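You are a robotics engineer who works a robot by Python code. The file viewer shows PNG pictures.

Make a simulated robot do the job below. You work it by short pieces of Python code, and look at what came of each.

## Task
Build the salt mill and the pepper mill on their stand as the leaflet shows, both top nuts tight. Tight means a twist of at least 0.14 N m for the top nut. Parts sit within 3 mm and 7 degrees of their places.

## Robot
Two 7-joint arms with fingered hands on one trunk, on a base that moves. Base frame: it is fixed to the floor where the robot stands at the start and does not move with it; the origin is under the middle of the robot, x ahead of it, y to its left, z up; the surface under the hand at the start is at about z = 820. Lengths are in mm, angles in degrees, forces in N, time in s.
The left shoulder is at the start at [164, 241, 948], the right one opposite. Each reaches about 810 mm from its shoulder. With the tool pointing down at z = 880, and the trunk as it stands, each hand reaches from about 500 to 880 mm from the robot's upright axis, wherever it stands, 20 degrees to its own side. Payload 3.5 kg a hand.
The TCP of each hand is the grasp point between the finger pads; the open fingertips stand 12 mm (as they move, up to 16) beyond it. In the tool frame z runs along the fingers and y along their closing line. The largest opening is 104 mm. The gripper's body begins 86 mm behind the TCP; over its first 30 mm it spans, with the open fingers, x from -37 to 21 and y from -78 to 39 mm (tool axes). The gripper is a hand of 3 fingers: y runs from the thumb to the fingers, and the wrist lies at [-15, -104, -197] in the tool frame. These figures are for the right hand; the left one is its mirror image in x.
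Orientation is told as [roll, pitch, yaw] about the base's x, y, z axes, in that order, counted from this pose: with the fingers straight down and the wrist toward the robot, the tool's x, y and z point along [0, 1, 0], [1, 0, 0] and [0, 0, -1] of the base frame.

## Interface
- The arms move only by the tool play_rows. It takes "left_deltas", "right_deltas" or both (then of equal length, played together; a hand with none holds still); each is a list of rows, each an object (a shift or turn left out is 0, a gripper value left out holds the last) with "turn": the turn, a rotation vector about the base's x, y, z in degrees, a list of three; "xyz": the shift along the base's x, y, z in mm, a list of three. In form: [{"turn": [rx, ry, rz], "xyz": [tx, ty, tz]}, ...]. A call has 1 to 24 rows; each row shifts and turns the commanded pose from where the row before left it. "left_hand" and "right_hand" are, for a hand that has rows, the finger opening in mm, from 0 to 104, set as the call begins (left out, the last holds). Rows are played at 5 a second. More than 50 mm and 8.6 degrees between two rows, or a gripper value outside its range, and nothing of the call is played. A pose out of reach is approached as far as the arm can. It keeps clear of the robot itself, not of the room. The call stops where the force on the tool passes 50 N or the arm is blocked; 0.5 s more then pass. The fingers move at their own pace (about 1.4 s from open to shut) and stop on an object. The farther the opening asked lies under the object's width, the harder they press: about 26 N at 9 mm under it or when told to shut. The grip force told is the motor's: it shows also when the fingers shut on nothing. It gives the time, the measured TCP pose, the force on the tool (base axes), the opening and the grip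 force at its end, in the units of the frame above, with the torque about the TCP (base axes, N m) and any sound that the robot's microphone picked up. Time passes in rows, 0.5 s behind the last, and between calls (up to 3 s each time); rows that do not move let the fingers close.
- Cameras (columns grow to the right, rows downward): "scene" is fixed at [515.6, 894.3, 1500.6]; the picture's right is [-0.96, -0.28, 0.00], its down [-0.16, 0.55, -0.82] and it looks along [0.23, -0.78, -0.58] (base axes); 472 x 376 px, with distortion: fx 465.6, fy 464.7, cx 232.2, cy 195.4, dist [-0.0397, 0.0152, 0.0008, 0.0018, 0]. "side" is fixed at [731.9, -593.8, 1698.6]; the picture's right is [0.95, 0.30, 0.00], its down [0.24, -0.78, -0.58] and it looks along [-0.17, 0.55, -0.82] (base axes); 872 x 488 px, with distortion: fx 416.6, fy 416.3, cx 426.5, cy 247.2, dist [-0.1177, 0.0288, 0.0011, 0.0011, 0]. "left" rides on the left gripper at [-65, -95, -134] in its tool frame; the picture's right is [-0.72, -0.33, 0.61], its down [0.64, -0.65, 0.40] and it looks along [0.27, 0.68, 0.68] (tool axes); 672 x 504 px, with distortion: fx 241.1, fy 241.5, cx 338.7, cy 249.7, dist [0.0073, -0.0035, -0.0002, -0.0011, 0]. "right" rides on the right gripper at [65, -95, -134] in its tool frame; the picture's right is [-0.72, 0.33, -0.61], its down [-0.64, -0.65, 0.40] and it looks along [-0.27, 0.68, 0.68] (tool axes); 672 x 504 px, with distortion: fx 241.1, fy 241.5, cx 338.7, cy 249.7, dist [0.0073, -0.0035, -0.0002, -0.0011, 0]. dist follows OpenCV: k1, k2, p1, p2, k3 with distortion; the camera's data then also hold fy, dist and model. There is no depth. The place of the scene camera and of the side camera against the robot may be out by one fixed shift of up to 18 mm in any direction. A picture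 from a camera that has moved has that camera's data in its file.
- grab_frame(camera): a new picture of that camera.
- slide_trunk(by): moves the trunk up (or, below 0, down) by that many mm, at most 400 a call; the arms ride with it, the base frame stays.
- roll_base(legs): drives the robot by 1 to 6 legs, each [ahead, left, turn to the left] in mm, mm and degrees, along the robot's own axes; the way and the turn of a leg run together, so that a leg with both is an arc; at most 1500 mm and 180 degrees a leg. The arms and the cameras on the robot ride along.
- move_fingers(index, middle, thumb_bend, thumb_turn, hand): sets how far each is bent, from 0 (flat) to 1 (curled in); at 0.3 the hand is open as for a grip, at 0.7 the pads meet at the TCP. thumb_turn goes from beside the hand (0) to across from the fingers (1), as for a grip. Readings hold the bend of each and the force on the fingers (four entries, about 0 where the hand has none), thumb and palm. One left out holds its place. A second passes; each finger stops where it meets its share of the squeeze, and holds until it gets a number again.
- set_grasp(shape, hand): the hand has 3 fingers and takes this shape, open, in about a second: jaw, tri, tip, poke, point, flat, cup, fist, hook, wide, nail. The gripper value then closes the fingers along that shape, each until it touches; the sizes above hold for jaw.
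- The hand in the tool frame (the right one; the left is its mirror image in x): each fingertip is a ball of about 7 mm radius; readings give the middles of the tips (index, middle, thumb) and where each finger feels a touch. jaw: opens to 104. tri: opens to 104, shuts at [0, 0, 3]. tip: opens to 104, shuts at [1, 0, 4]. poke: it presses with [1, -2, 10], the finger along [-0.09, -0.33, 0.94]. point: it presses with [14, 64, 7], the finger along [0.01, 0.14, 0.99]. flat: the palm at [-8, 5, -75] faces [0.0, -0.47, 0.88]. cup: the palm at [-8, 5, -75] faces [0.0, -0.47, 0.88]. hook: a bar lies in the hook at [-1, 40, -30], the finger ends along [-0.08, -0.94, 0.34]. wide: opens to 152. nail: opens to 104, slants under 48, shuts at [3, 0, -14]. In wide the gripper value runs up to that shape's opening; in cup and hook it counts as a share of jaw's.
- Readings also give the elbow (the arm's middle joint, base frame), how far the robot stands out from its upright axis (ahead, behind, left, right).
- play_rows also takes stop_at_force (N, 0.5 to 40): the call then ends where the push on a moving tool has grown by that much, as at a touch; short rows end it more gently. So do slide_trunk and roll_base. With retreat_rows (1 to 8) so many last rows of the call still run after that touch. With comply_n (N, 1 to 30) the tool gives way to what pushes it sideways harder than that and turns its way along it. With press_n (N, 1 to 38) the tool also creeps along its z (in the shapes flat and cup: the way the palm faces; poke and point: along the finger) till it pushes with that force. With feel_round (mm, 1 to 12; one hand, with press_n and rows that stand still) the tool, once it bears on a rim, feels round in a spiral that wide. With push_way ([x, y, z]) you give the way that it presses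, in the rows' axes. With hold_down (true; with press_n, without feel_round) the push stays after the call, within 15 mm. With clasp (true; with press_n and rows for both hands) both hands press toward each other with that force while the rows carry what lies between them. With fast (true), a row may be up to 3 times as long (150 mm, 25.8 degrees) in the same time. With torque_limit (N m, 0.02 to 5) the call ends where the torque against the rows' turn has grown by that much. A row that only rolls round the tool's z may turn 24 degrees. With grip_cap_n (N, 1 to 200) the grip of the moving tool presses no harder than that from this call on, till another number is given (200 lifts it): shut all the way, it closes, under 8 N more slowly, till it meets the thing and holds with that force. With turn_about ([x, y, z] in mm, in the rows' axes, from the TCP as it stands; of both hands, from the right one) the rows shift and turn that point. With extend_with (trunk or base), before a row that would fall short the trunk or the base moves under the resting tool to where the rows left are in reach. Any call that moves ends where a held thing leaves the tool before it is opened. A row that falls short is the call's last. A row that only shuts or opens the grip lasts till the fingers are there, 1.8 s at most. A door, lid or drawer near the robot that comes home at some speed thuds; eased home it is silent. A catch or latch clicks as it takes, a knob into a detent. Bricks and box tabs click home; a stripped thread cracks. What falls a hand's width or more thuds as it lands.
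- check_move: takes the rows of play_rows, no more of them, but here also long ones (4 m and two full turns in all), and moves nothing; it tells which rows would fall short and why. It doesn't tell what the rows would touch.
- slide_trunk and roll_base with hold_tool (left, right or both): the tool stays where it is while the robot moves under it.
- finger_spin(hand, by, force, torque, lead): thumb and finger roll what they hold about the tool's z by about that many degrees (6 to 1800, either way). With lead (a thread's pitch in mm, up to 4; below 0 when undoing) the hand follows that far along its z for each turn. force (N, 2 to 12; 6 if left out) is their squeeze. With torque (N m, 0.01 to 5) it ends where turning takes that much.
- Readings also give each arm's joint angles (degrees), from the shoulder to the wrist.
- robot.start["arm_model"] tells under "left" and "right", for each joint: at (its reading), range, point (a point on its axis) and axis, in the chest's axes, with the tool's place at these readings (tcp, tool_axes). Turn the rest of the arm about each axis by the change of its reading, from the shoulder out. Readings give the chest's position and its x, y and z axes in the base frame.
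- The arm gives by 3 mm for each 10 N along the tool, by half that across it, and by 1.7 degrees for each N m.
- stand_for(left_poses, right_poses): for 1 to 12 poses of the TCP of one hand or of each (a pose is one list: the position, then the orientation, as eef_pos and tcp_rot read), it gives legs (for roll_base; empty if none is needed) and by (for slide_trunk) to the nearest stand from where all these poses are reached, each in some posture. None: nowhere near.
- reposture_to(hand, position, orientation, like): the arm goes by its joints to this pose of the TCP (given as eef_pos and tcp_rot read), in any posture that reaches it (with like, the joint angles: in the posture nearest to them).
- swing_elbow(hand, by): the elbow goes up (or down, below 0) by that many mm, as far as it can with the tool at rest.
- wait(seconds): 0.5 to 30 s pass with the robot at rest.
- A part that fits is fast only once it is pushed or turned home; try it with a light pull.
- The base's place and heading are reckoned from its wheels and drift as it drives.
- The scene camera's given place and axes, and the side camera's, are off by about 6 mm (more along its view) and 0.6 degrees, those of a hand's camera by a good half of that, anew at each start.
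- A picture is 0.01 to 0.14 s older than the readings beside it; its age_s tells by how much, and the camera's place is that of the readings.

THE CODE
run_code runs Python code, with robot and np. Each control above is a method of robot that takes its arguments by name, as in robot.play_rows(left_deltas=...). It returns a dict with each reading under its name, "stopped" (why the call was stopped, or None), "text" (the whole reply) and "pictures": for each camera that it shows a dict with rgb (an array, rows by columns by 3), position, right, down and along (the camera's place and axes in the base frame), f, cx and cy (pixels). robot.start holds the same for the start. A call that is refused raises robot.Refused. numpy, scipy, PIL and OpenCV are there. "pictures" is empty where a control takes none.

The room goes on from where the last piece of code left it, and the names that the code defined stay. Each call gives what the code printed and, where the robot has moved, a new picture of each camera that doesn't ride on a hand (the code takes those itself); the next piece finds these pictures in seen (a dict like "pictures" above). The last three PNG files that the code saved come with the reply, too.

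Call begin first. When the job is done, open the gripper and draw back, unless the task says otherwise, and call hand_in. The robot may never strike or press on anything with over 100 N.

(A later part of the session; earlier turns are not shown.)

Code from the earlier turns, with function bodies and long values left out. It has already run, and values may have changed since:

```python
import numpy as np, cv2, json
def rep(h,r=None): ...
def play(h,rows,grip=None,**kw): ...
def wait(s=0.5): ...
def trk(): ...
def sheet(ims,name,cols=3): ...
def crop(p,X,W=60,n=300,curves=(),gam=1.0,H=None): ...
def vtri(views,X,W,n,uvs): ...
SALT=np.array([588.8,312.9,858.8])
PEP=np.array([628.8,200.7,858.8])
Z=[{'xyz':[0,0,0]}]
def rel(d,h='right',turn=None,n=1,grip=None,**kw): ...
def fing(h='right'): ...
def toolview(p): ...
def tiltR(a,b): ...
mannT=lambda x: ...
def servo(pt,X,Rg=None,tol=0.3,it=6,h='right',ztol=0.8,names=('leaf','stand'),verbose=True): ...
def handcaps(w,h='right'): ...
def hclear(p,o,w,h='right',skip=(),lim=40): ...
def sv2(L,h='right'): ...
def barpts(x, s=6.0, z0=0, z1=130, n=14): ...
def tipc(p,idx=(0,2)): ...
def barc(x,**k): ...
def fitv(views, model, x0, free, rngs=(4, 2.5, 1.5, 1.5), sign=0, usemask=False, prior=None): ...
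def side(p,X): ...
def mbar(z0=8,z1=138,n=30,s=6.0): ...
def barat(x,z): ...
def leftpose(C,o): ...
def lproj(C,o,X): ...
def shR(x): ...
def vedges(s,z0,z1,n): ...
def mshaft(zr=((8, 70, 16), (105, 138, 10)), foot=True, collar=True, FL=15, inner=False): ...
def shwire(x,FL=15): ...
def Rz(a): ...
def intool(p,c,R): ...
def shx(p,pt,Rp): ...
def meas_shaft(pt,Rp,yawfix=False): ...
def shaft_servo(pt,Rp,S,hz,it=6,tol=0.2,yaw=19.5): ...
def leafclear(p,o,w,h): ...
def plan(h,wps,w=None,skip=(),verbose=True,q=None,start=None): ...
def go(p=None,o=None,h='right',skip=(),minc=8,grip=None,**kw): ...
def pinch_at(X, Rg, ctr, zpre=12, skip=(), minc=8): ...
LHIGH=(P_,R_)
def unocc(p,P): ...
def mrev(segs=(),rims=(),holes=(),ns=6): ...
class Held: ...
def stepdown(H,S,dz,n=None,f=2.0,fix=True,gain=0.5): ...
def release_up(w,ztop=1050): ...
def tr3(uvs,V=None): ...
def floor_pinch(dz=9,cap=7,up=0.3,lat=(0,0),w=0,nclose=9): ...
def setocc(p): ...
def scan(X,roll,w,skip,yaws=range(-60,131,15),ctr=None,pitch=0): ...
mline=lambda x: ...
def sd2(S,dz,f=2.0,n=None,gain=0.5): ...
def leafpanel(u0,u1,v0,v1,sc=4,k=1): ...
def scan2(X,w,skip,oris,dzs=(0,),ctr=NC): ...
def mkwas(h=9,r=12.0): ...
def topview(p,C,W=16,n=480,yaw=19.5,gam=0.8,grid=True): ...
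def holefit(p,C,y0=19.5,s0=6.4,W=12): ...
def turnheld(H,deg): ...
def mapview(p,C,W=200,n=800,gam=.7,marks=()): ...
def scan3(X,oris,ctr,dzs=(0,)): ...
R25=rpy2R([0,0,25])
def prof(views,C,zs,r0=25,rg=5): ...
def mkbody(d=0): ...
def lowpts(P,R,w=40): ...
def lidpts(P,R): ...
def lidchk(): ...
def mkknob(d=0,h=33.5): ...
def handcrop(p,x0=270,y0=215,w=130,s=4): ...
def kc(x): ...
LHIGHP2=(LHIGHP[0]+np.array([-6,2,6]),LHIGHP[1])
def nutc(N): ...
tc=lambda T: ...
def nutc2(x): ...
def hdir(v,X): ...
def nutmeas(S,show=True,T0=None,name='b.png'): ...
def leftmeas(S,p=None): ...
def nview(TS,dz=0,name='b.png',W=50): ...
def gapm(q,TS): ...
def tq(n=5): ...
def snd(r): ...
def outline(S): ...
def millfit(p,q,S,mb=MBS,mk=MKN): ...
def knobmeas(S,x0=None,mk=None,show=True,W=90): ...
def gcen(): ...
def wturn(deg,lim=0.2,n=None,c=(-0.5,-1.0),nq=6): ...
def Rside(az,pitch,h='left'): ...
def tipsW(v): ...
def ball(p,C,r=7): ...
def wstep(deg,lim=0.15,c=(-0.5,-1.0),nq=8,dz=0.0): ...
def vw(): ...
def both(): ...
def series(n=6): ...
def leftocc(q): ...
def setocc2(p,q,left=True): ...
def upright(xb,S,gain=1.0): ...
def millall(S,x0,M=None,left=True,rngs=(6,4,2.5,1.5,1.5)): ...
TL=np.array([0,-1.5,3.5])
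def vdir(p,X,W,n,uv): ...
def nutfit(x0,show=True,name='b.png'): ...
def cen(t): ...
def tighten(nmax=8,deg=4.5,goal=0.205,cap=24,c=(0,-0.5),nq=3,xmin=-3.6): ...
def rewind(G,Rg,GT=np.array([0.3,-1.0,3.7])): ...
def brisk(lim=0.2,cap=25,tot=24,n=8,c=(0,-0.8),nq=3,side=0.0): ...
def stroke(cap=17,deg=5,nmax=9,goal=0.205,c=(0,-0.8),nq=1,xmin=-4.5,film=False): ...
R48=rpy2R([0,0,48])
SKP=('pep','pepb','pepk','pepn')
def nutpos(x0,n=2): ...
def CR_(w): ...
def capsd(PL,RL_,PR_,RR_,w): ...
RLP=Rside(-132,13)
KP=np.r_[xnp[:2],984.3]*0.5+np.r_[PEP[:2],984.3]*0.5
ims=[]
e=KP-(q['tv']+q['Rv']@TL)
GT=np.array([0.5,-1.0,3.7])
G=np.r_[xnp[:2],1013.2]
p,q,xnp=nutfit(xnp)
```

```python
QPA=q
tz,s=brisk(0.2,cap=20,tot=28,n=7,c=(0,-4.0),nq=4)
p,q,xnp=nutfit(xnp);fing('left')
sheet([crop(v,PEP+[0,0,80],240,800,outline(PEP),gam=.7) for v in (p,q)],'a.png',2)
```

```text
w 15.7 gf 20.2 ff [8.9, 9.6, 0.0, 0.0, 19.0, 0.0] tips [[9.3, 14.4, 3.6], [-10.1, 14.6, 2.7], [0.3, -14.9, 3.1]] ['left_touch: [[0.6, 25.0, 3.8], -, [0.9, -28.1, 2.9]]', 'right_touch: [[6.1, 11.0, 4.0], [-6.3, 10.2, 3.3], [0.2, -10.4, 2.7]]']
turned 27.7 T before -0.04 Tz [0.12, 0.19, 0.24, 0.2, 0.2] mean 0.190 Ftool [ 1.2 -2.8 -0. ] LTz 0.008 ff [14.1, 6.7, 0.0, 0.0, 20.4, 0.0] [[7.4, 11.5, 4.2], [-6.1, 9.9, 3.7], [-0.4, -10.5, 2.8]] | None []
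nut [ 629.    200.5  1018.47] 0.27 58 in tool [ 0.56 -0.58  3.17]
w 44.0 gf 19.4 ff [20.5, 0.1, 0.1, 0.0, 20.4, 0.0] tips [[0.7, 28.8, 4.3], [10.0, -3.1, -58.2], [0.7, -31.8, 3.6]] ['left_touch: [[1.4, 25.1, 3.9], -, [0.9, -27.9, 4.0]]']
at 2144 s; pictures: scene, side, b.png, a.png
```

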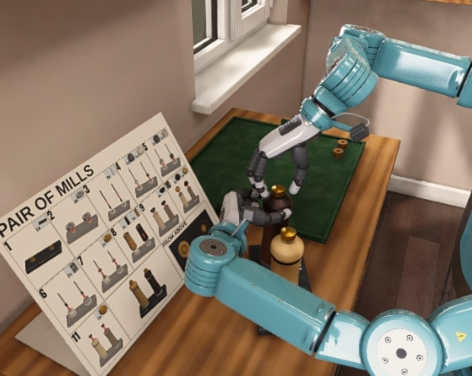

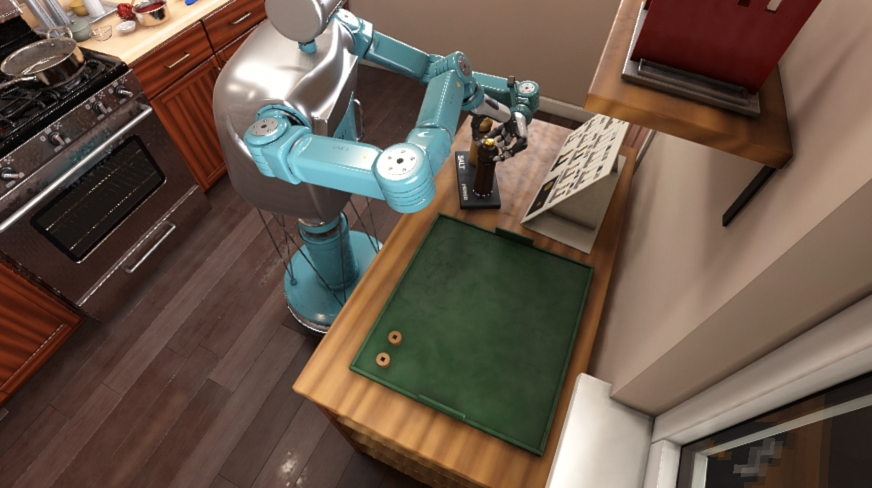

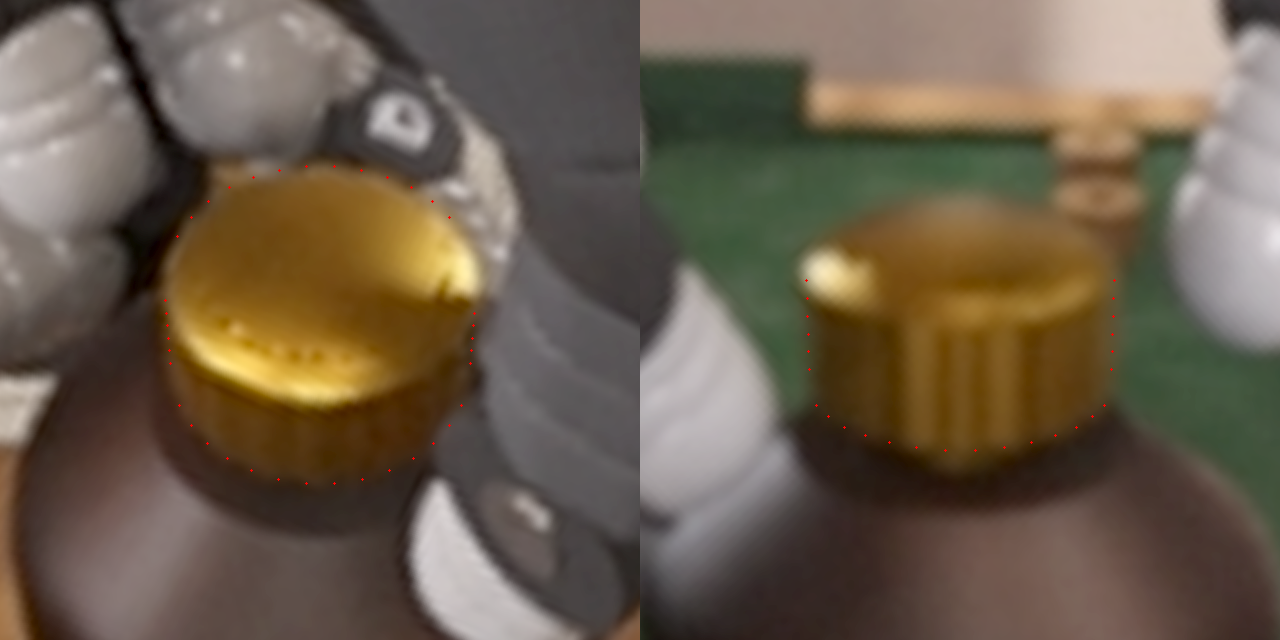

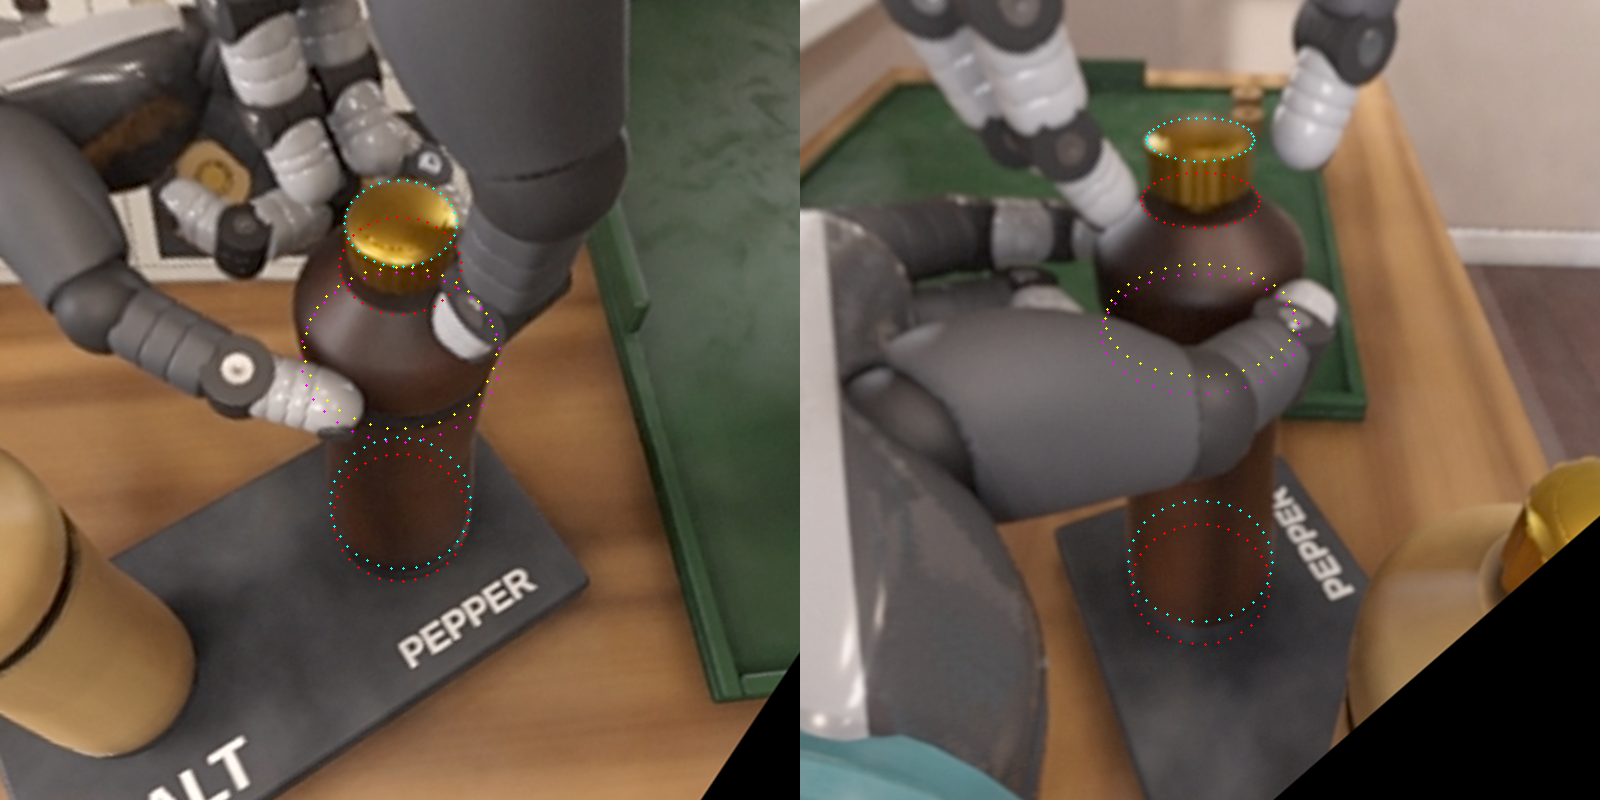

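```python
G=np.r_[xnp[:2],1013.2];p=rewind(G,R48,GT=np.array([0.5,-0.6,3.7]))
tz,s=brisk(0.21,cap=20,tot=28,n=7,c=(0,-4.0),nq=4)
p,q,xnp=nutfit(xnp);fing('left')
```

```text
w 17.3 gf 20.1 ff [8.3, 9.7, 0.1, 0.0, 17.2, 0.1] tips [[7.4, 15.2, 3.1], [-9.4, 15.2, 3.3], [1.1, -14.6, 3.2]] ['left_touch: [[2.0, 25.1, 3.9], -, [1.3, -27.8, 2.7]]', 'right_touch: [[5.3, 13.2, 3.0], [-7.7, 10.6, 2.4], [-0.8, -10.8, 2.7]]']
turned 27.6 T before -0.01 Tz [0.18, 0.17, 0.15, 0.19, 0.18] mean 0.174 Ftool [ 1.6 -3.1  0.3] LTz 0.016 ff [12.1, 7.7, 0.0, 0.0, 20.1, 0.0] [[7.6, 12.3, 4.3], [-5.9, 11.0, 2.4], [0.0, -9.6, 2.9]] | None []
nut [ 629.13  200.7  1018.54] 0.18 60 in tool [ 1.79 -0.06  4.08]
w 44.0 gf 19.9 ff [20.6, 0.0, 0.1, 0.1, 20.4, 0.0] tips [[0.7, 28.8, 4.3], [10.0, -3.1, -58.2], [0.7, -31.8, 3.6]] ['left_touch: [[0.7, 24.9, 3.9], -, [1.1, -28.2, 2.9]]']
at 2162 s; pictures: scene, side, b.png
```

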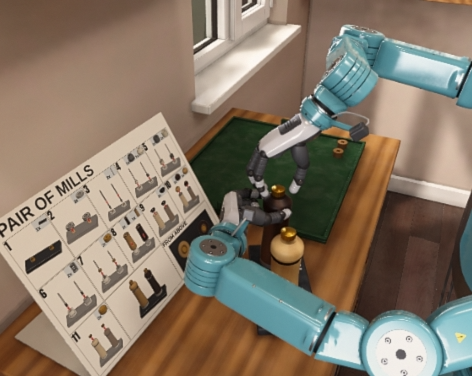

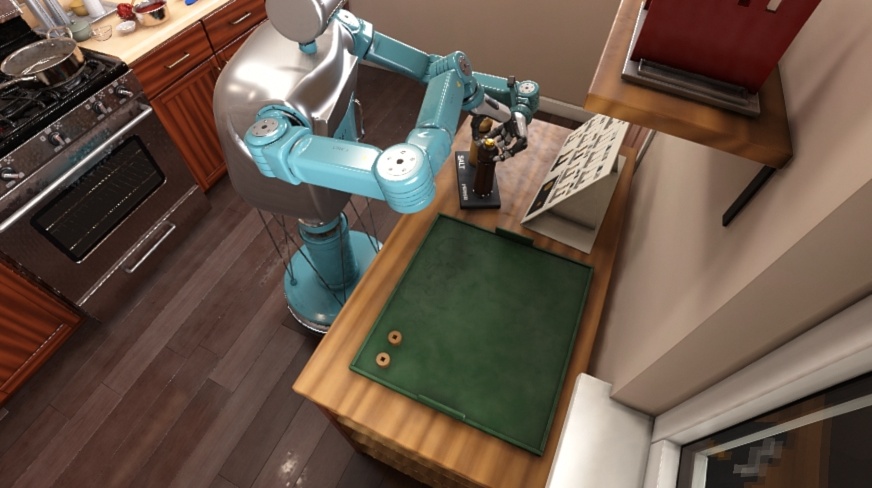

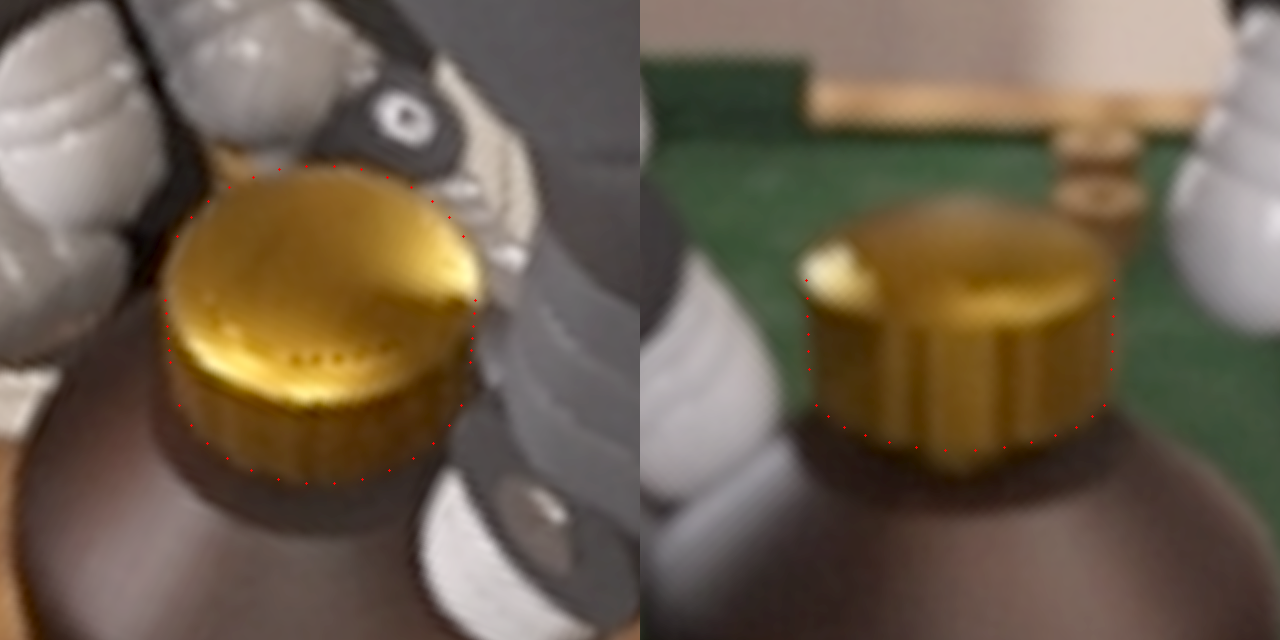

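```python
rel([0,0,40],n=6)
go([600,173,1085],R25,step=15,astep=4)
p,q,xnp=nutfit(xnp,show=False)
play('left',Z*4,grip=0,grip_cap_n=8);play('left',Z*4,grip=0,grip_cap_n=3);play('left',Z*6,grip=70);fing('left')
p,q,xnp=nutfit(xnp,show=False)
rel(-50*RLP[:,2],'left',n=10,stop_at_force=2.5);rep('left')
p,q=both();sheet([crop(p,[610,258,950],280,1000,outline(SALT)+outline(PEP),gam=.7)],'a.png')
```

```text
go right [600.8, 172.0, 1085.6] [0.1, -0.4, 24.9] F=[-0.3, 0.1, 0.6] clr=33 elbow=[528.8, -156.7, 1202.2] w=38.5
nut [ 629.2   200.6  1018.49] 0.22 54 in tool [14.14 37.35 71.24]
w 70.6 gf 0.1 ff [0.0, 0.0, 0.0, 0.1, 0.0, 0.0] tips [[-0.1, 41.6, 4.0], [9.5, -3.3, -47.0], [-0.2, -43.3, 3.4]] []
nut [ 628.53  201.09 1018.42] 0.25 56 in tool [14.84 36.81 71.23]
t=2172.8 left pos=[665.9, 237.7, 995.2] rot=[-77.2, -0.2, -41.9] F=[0.5, 0.3, 0.5] T=[0.0, 0.03, 0.0] w=70.6 gf=0.1 stop=None
at 2173 s; pictures: scene, side, a.png
```

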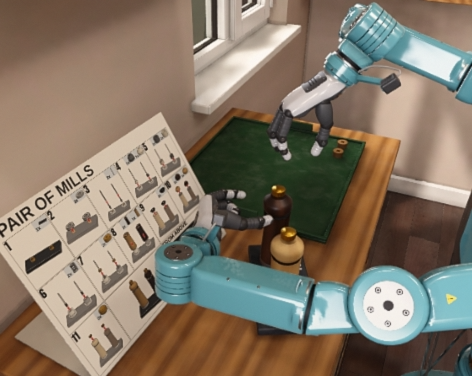

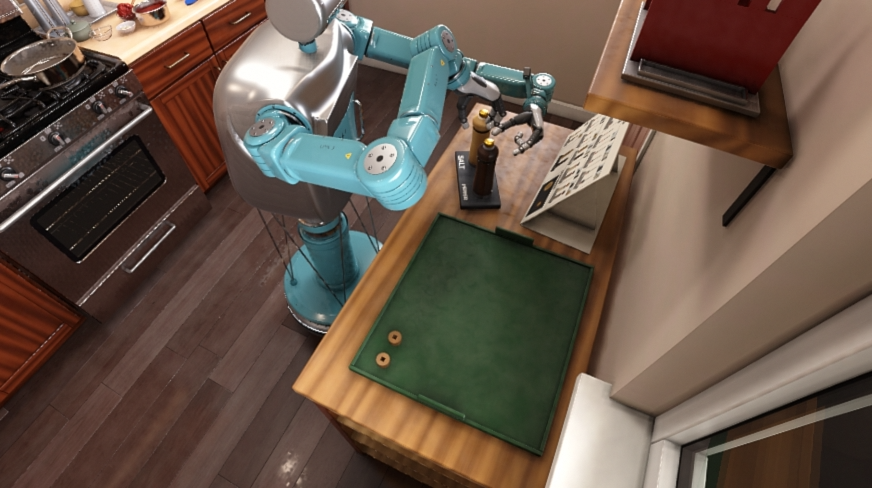

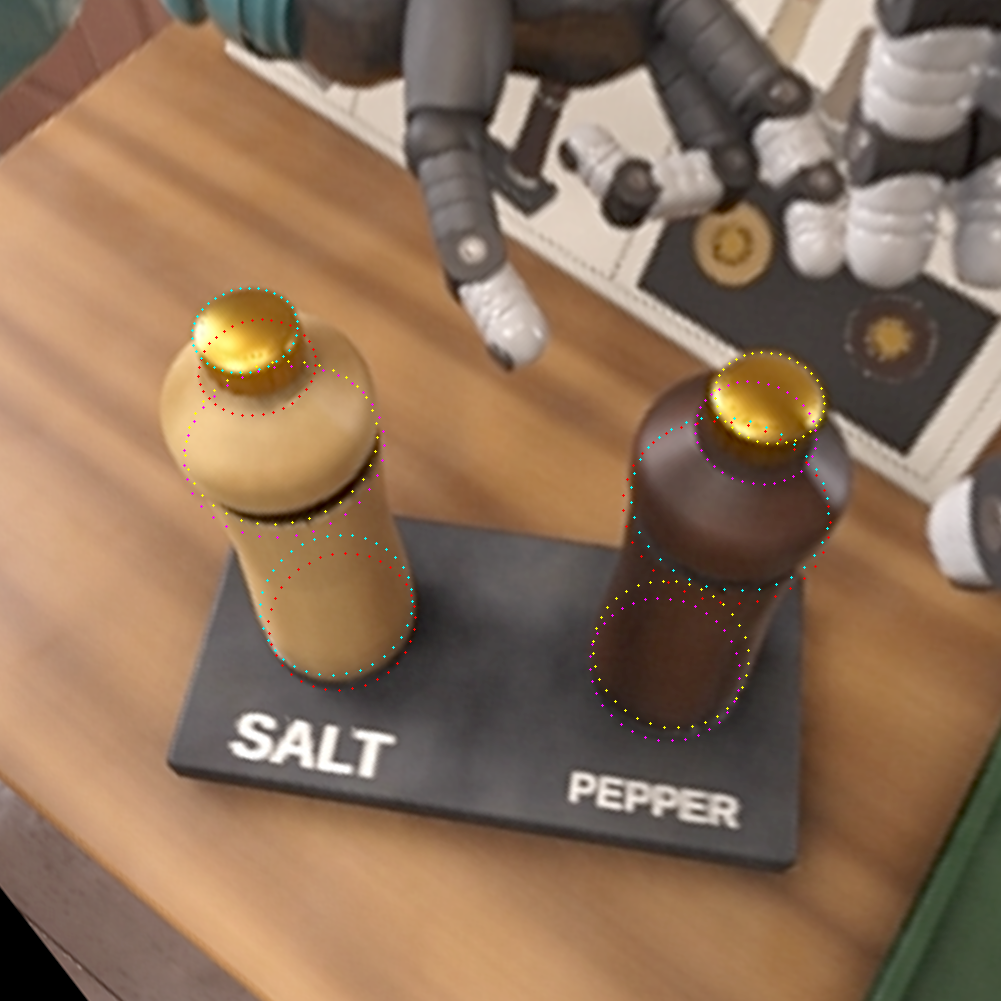

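```python
import inspect
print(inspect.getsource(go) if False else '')
try:
    print(LHIGHP2, LHIGH)
except Exception as e: print(e)
r=robot.wait(seconds=0.5)
print(r['text'])
```

```text
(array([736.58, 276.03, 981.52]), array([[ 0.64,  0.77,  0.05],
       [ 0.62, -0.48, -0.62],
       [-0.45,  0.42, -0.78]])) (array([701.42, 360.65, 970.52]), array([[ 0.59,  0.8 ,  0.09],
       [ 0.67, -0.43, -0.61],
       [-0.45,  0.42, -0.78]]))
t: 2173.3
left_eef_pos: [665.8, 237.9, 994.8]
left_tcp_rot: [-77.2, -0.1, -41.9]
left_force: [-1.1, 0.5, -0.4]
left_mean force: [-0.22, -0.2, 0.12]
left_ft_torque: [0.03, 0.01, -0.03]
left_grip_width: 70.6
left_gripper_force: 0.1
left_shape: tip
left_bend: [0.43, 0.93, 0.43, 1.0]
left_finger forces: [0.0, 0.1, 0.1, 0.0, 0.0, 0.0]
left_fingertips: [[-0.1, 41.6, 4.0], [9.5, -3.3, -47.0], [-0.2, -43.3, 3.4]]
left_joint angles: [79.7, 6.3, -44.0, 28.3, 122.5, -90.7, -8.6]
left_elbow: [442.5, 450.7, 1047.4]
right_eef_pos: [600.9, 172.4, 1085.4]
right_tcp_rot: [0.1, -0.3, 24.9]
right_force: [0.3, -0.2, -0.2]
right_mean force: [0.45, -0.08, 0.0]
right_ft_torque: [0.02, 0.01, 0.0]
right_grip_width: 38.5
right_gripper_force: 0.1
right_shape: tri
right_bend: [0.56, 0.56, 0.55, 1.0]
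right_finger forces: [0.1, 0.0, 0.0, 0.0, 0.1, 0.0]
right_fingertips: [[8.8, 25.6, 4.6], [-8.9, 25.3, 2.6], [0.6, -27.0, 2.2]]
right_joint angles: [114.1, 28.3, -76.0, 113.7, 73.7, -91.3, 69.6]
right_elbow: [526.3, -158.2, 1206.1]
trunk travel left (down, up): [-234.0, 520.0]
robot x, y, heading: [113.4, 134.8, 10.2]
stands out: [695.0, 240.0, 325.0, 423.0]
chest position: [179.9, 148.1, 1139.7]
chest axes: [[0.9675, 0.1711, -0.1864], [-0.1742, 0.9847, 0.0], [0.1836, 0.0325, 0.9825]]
at 2173 s; pictures: scene, side
```

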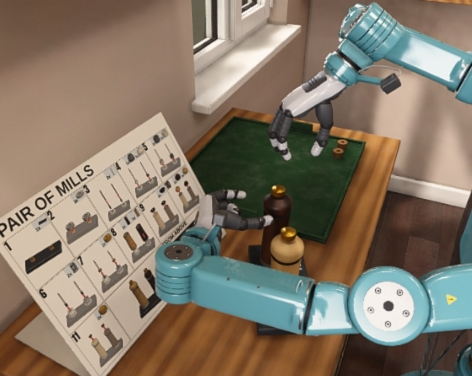

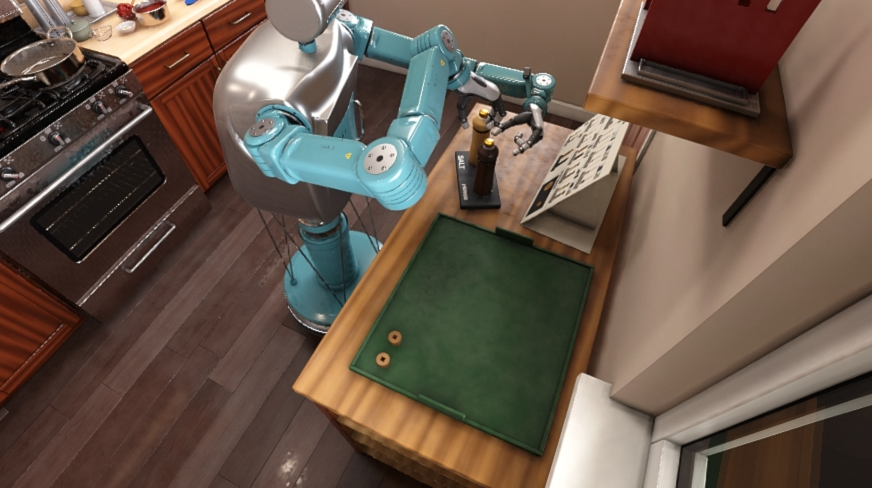

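```python
try:
    print(plan('left',[([692,258,1005],Rside(-122,22))],70,()))
    print(plan('left',[([692,258,1005],Rside(-122,22)),([692,275,1050],Rside(-122,22)),([690,330,1100],Rside(-115,25))],70,()))
except Exception as e:
    import traceback; traceback.print_exc()
```

```text
 plan [ 692  258 1005] err 0 q [ 78.  15. -45.  46. 117. -78.  -0.] {'saltk': (24, 5), 'pepk': (31, 4)}
(24, 0)
 plan [ 692  258 1005] err 0 q [ 78.  15. -45.  46. 117. -78.  -0.] {'saltk': (24, 5), 'pepk': (31, 4)}
 plan [ 692  275 1050] err 0 q [ 82.  17. -45.  46. 118. -81.   4.] {}
 plan [ 690  330 1100] err 0 q [ 85.  26. -43.  56. 117. -79.  13.] {}
(24, 0)
at 2173 s; pictures: none, as the robot has not moved
```

```python
r=go([692,258,1005],Rside(-122,22),h='left',step=10,astep=4)
print(r['stopped'], r['left_eef_pos'], r['left_force'])
r=go([692,275,1050],Rside(-122,22),h='left',step=12,astep=4)
print(r['stopped'], r['left_eef_pos'], r['left_force'])
```

```text
go left [691.4, 259.9, 1005.0] [-68.0, 0.0, -32.2] F=[0.5, 0.1, -0.8] clr=24 elbow=[424.8, 492.1, 1039.9] w=70.6
None [691.4, 259.9, 1005.0] [0.5, 0.1, -0.8]
go left [693.0, 275.9, 1049.7] [-68.2, 0.1, -31.7] F=[-0.1, 0.5, -0.5] clr=36 elbow=[428.9, 502.6, 1060.6] w=70.6
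None [693.0, 275.9, 1049.7] [-0.1, 0.5, -0.5]
at 2176 s; pictures: scene, side
```

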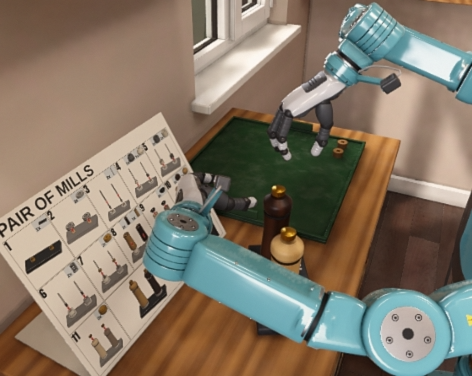

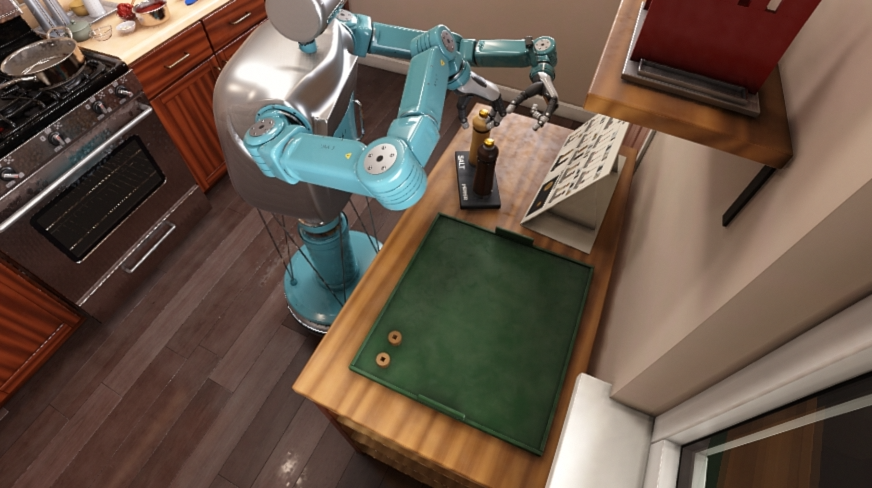

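```python
wps=[([690,330,1100],Rside(-115,25)),([660,420,1120],Rside(-100,32)),([620,500,1120],Rside(-85,38))]
print(plan('left',wps,70,()))
print(plan('right',[([605,150,1100],R25),([610,20,1100],R25)],38,()))
```

```text
plan [ 690  330 1100] err 0 q [ 85.  26. -42.  56. 116. -80.  13.] {}
 plan [ 660  420 1120] err 0 q [ 81.  45. -40.  77. 111. -73.  26.] {}
 plan [ 620  500 1120] err 0 q [ 76.  63. -37.  92. 107. -67.  36.] {}
(56, 0)
 plan [ 605  150 1100] err 0 q [115.  32. -74. 114.  77. -92.  66.] {}
 plan [ 610   20 1100] err 0 q [113.  57. -69. 123.  83. -89.  52.] {}
(59, 0)
at 2176 s; pictures: none, as the robot has not moved
```

```python
for p,o in wps:
    r=go(p,o,h='left',step=20,astep=5)
    if r['stopped']: print('STOP',r['stopped']); break
for p in ([605,150,1100],[610,20,1100]):
    r=go(p,R25,h='right',step=20,astep=5)
    if r['stopped']: print('STOP',r['stopped']); break
r=robot.wait(seconds=2)
print(r['text'])
from PIL import Image
for c in ('left','right'):
    g=robot.grab_frame(camera=c)
    pic=g['pictures'][c]
    Image.fromarray(np.asarray(pic['rgb']).astype('uint8')).resize((1344,1008),Image.LANCZOS).save(f'final_{c}.png')
```

```text
go left [690.5, 328.9, 1099.0] [-64.8, 0.0, -25.0] F=[-0.1, 0.1, -0.4] clr=56 elbow=[407.1, 544.1, 1083.1] w=70.6
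go left [659.0, 419.7, 1121.0] [-58.2, -0.1, -9.9] F=[0.4, 0.4, 0.4] clr=91 elbow=[336.8, 625.3, 1086.3] w=70.6
go left [620.8, 499.1, 1119.2] [-51.8, 0.3, 4.7] F=[0.0, -0.1, 0.0] clr=230 elbow=[258.5, 671.0, 1097.9] w=70.6
go right [603.9, 150.0, 1098.4] [-0.4, 0.3, 24.9] F=[0.3, 0.6, -0.8] clr=59 elbow=[520.5, -172.8, 1211.8] w=38.5
go right [612.5, 20.3, 1100.0] [0.2, -0.2, 24.9] F=[1.0, 0.4, -0.5] clr=73 elbow=[465.3, -285.5, 1184.1] w=38.5
t: 2185.4
left_eef_pos: [620.5, 499.3, 1119.4]
left_tcp_rot: [-51.7, 0.2, 4.7]
left_force: [0.0, 0.4, -0.4]
left_mean force: [0.04, -0.01, 0.04]
left_ft_torque: [-0.02, 0.0, 0.02]
left_grip_width: 70.6
left_gripper_force: 0.0
left_shape: tip
left_bend: [0.43, 0.93, 0.43, 1.0]
left_finger forces: [0.1, 0.1, 0.0, 0.0, 0.0, 0.0]
left_fingertips: [[-0.1, 41.6, 4.0], [9.5, -3.3, -47.0], [-0.2, -43.3, 3.4]]
left_joint angles: [78.0, 63.4, -38.8, 91.3, 108.4, -67.0, 35.8]
left_elbow: [261.3, 671.1, 1095.3]
right_eef_pos: [612.3, 20.3, 1100.0]
right_tcp_rot: [0.2, -0.2, 24.9]
right_force: [0.0, 0.2, -0.4]
right_mean force: [0.02, 0.04, 0.14]
right_ft_torque: [-0.04, -0.04, 0.01]
right_grip_width: 38.5
right_gripper_force: 0.1
right_shape: tri
right_bend: [0.56, 0.56, 0.55, 1.0]
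right_finger forces: [0.0, 0.0, 0.0, 0.1, 0.0, 0.1]
right_fingertips: [[8.8, 25.6, 4.6], [-8.9, 25.3, 2.6], [0.6, -27.0, 2.2]]
right_joint angles: [114.1, 56.5, -70.3, 122.7, 83.6, -88.7, 51.8]
right_elbow: [465.3, -285.5, 1184.1]
trunk travel left (down, up): [-234.0, 520.0]
robot x, y, heading: [113.4, 134.8, 10.2]
stands out: [620.0, 240.0, 572.0, 545.0]
chest position: [182.0, 148.3, 1136.5]
chest axes: [[0.9668, 0.171, -0.1896], [-0.1742, 0.9847, 0.0], [0.1867, 0.033, 0.9819]]
at 2185 s; pictures: scene, side, final_left.png, final_right.png
```

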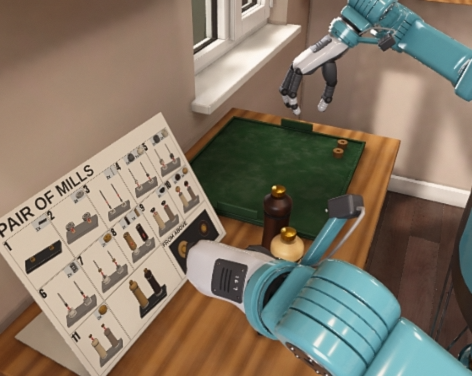

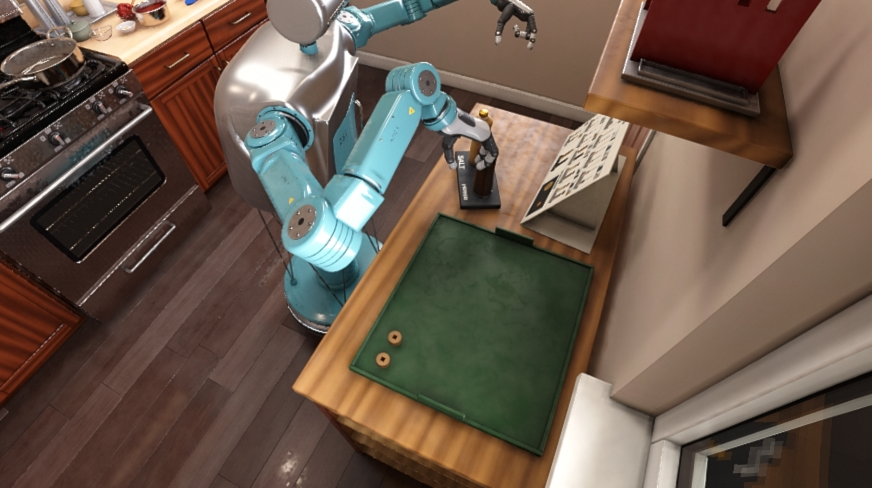

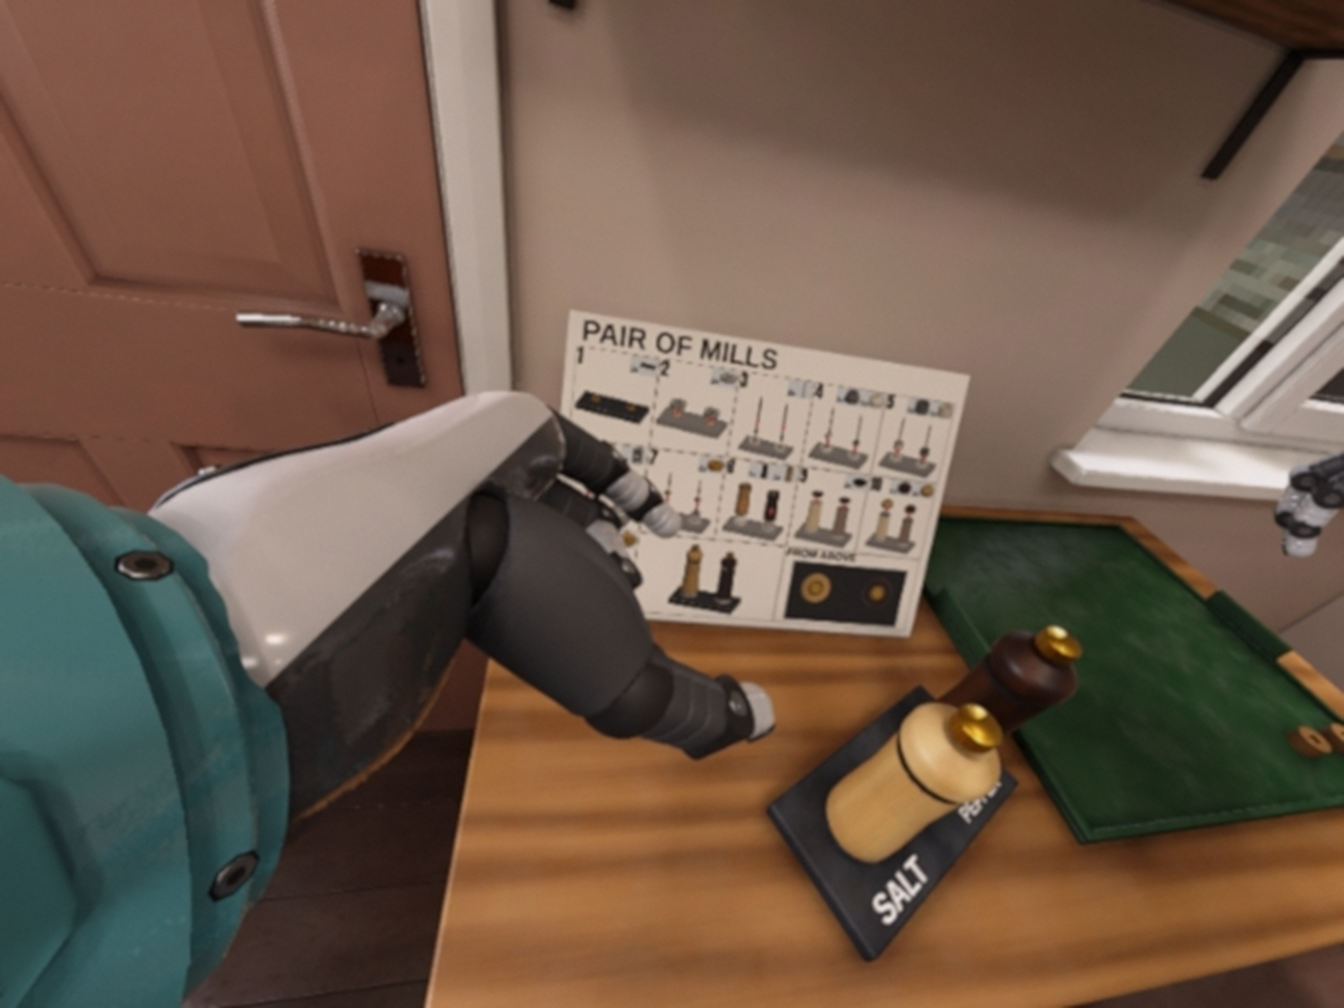

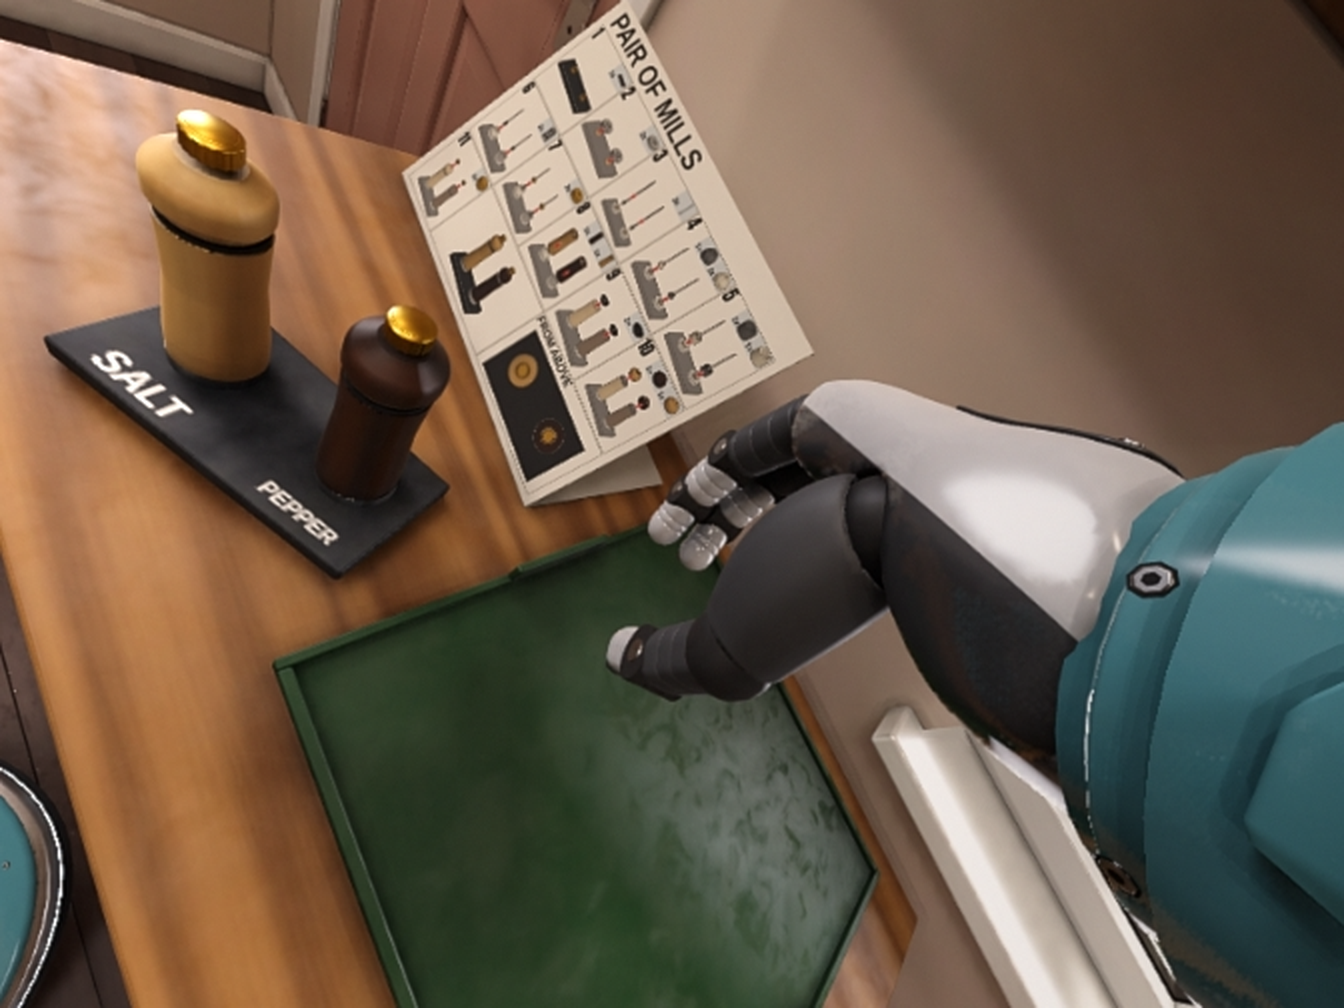

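```python
z=[{"xyz":[0,0,0]}]*5
r=robot.play_rows(left_deltas=z,right_deltas=z,left_hand=100,right_hand=100)
print(r['stopped'], r['left_grip_width'], r['right_grip_width'], r['left_force'], r['right_force'])
r=robot.wait(seconds=3)
g=robot.grab_frame(camera='right')
pic=g['pictures']['right']
Image.fromarray(np.asarray(pic['rgb']).astype('uint8')[20:320,0:300]).resize((1200,1200),Image.LANCZOS).save('final_zoom.png')
```

```text
None 92.0 97.0 [0.3, -0.1, 0.1] [-0.3, 0.8, -0.5]
at 2197 s; pictures: scene, side, final_zoom.png
```

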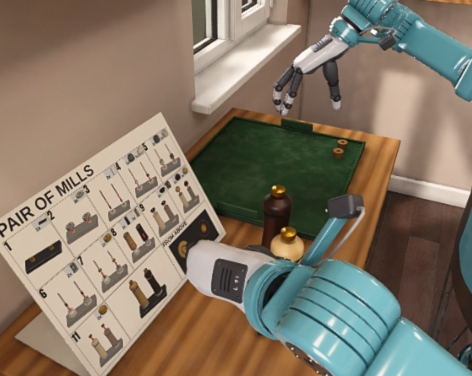

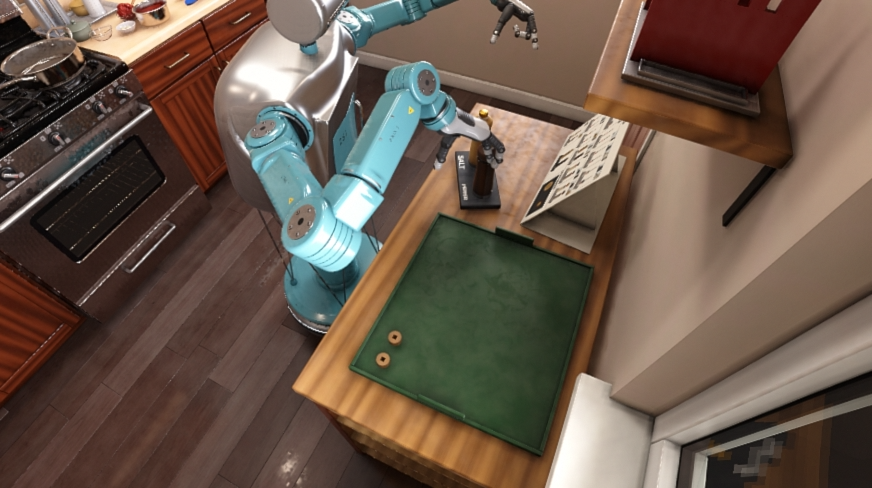

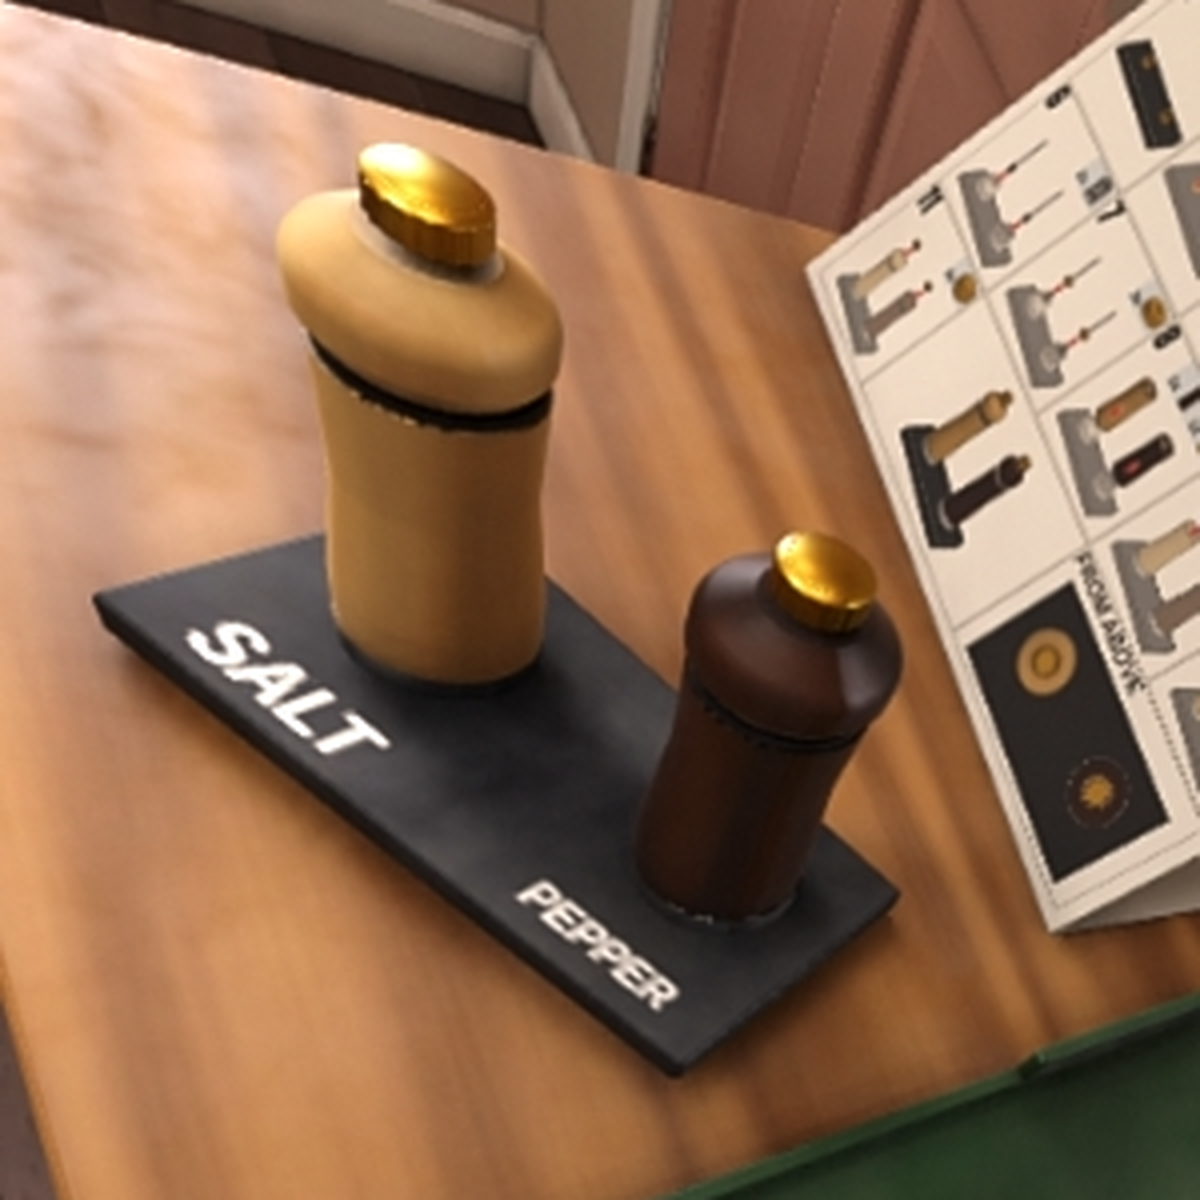

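Request:
hand_in()

```text
Handed in.
```

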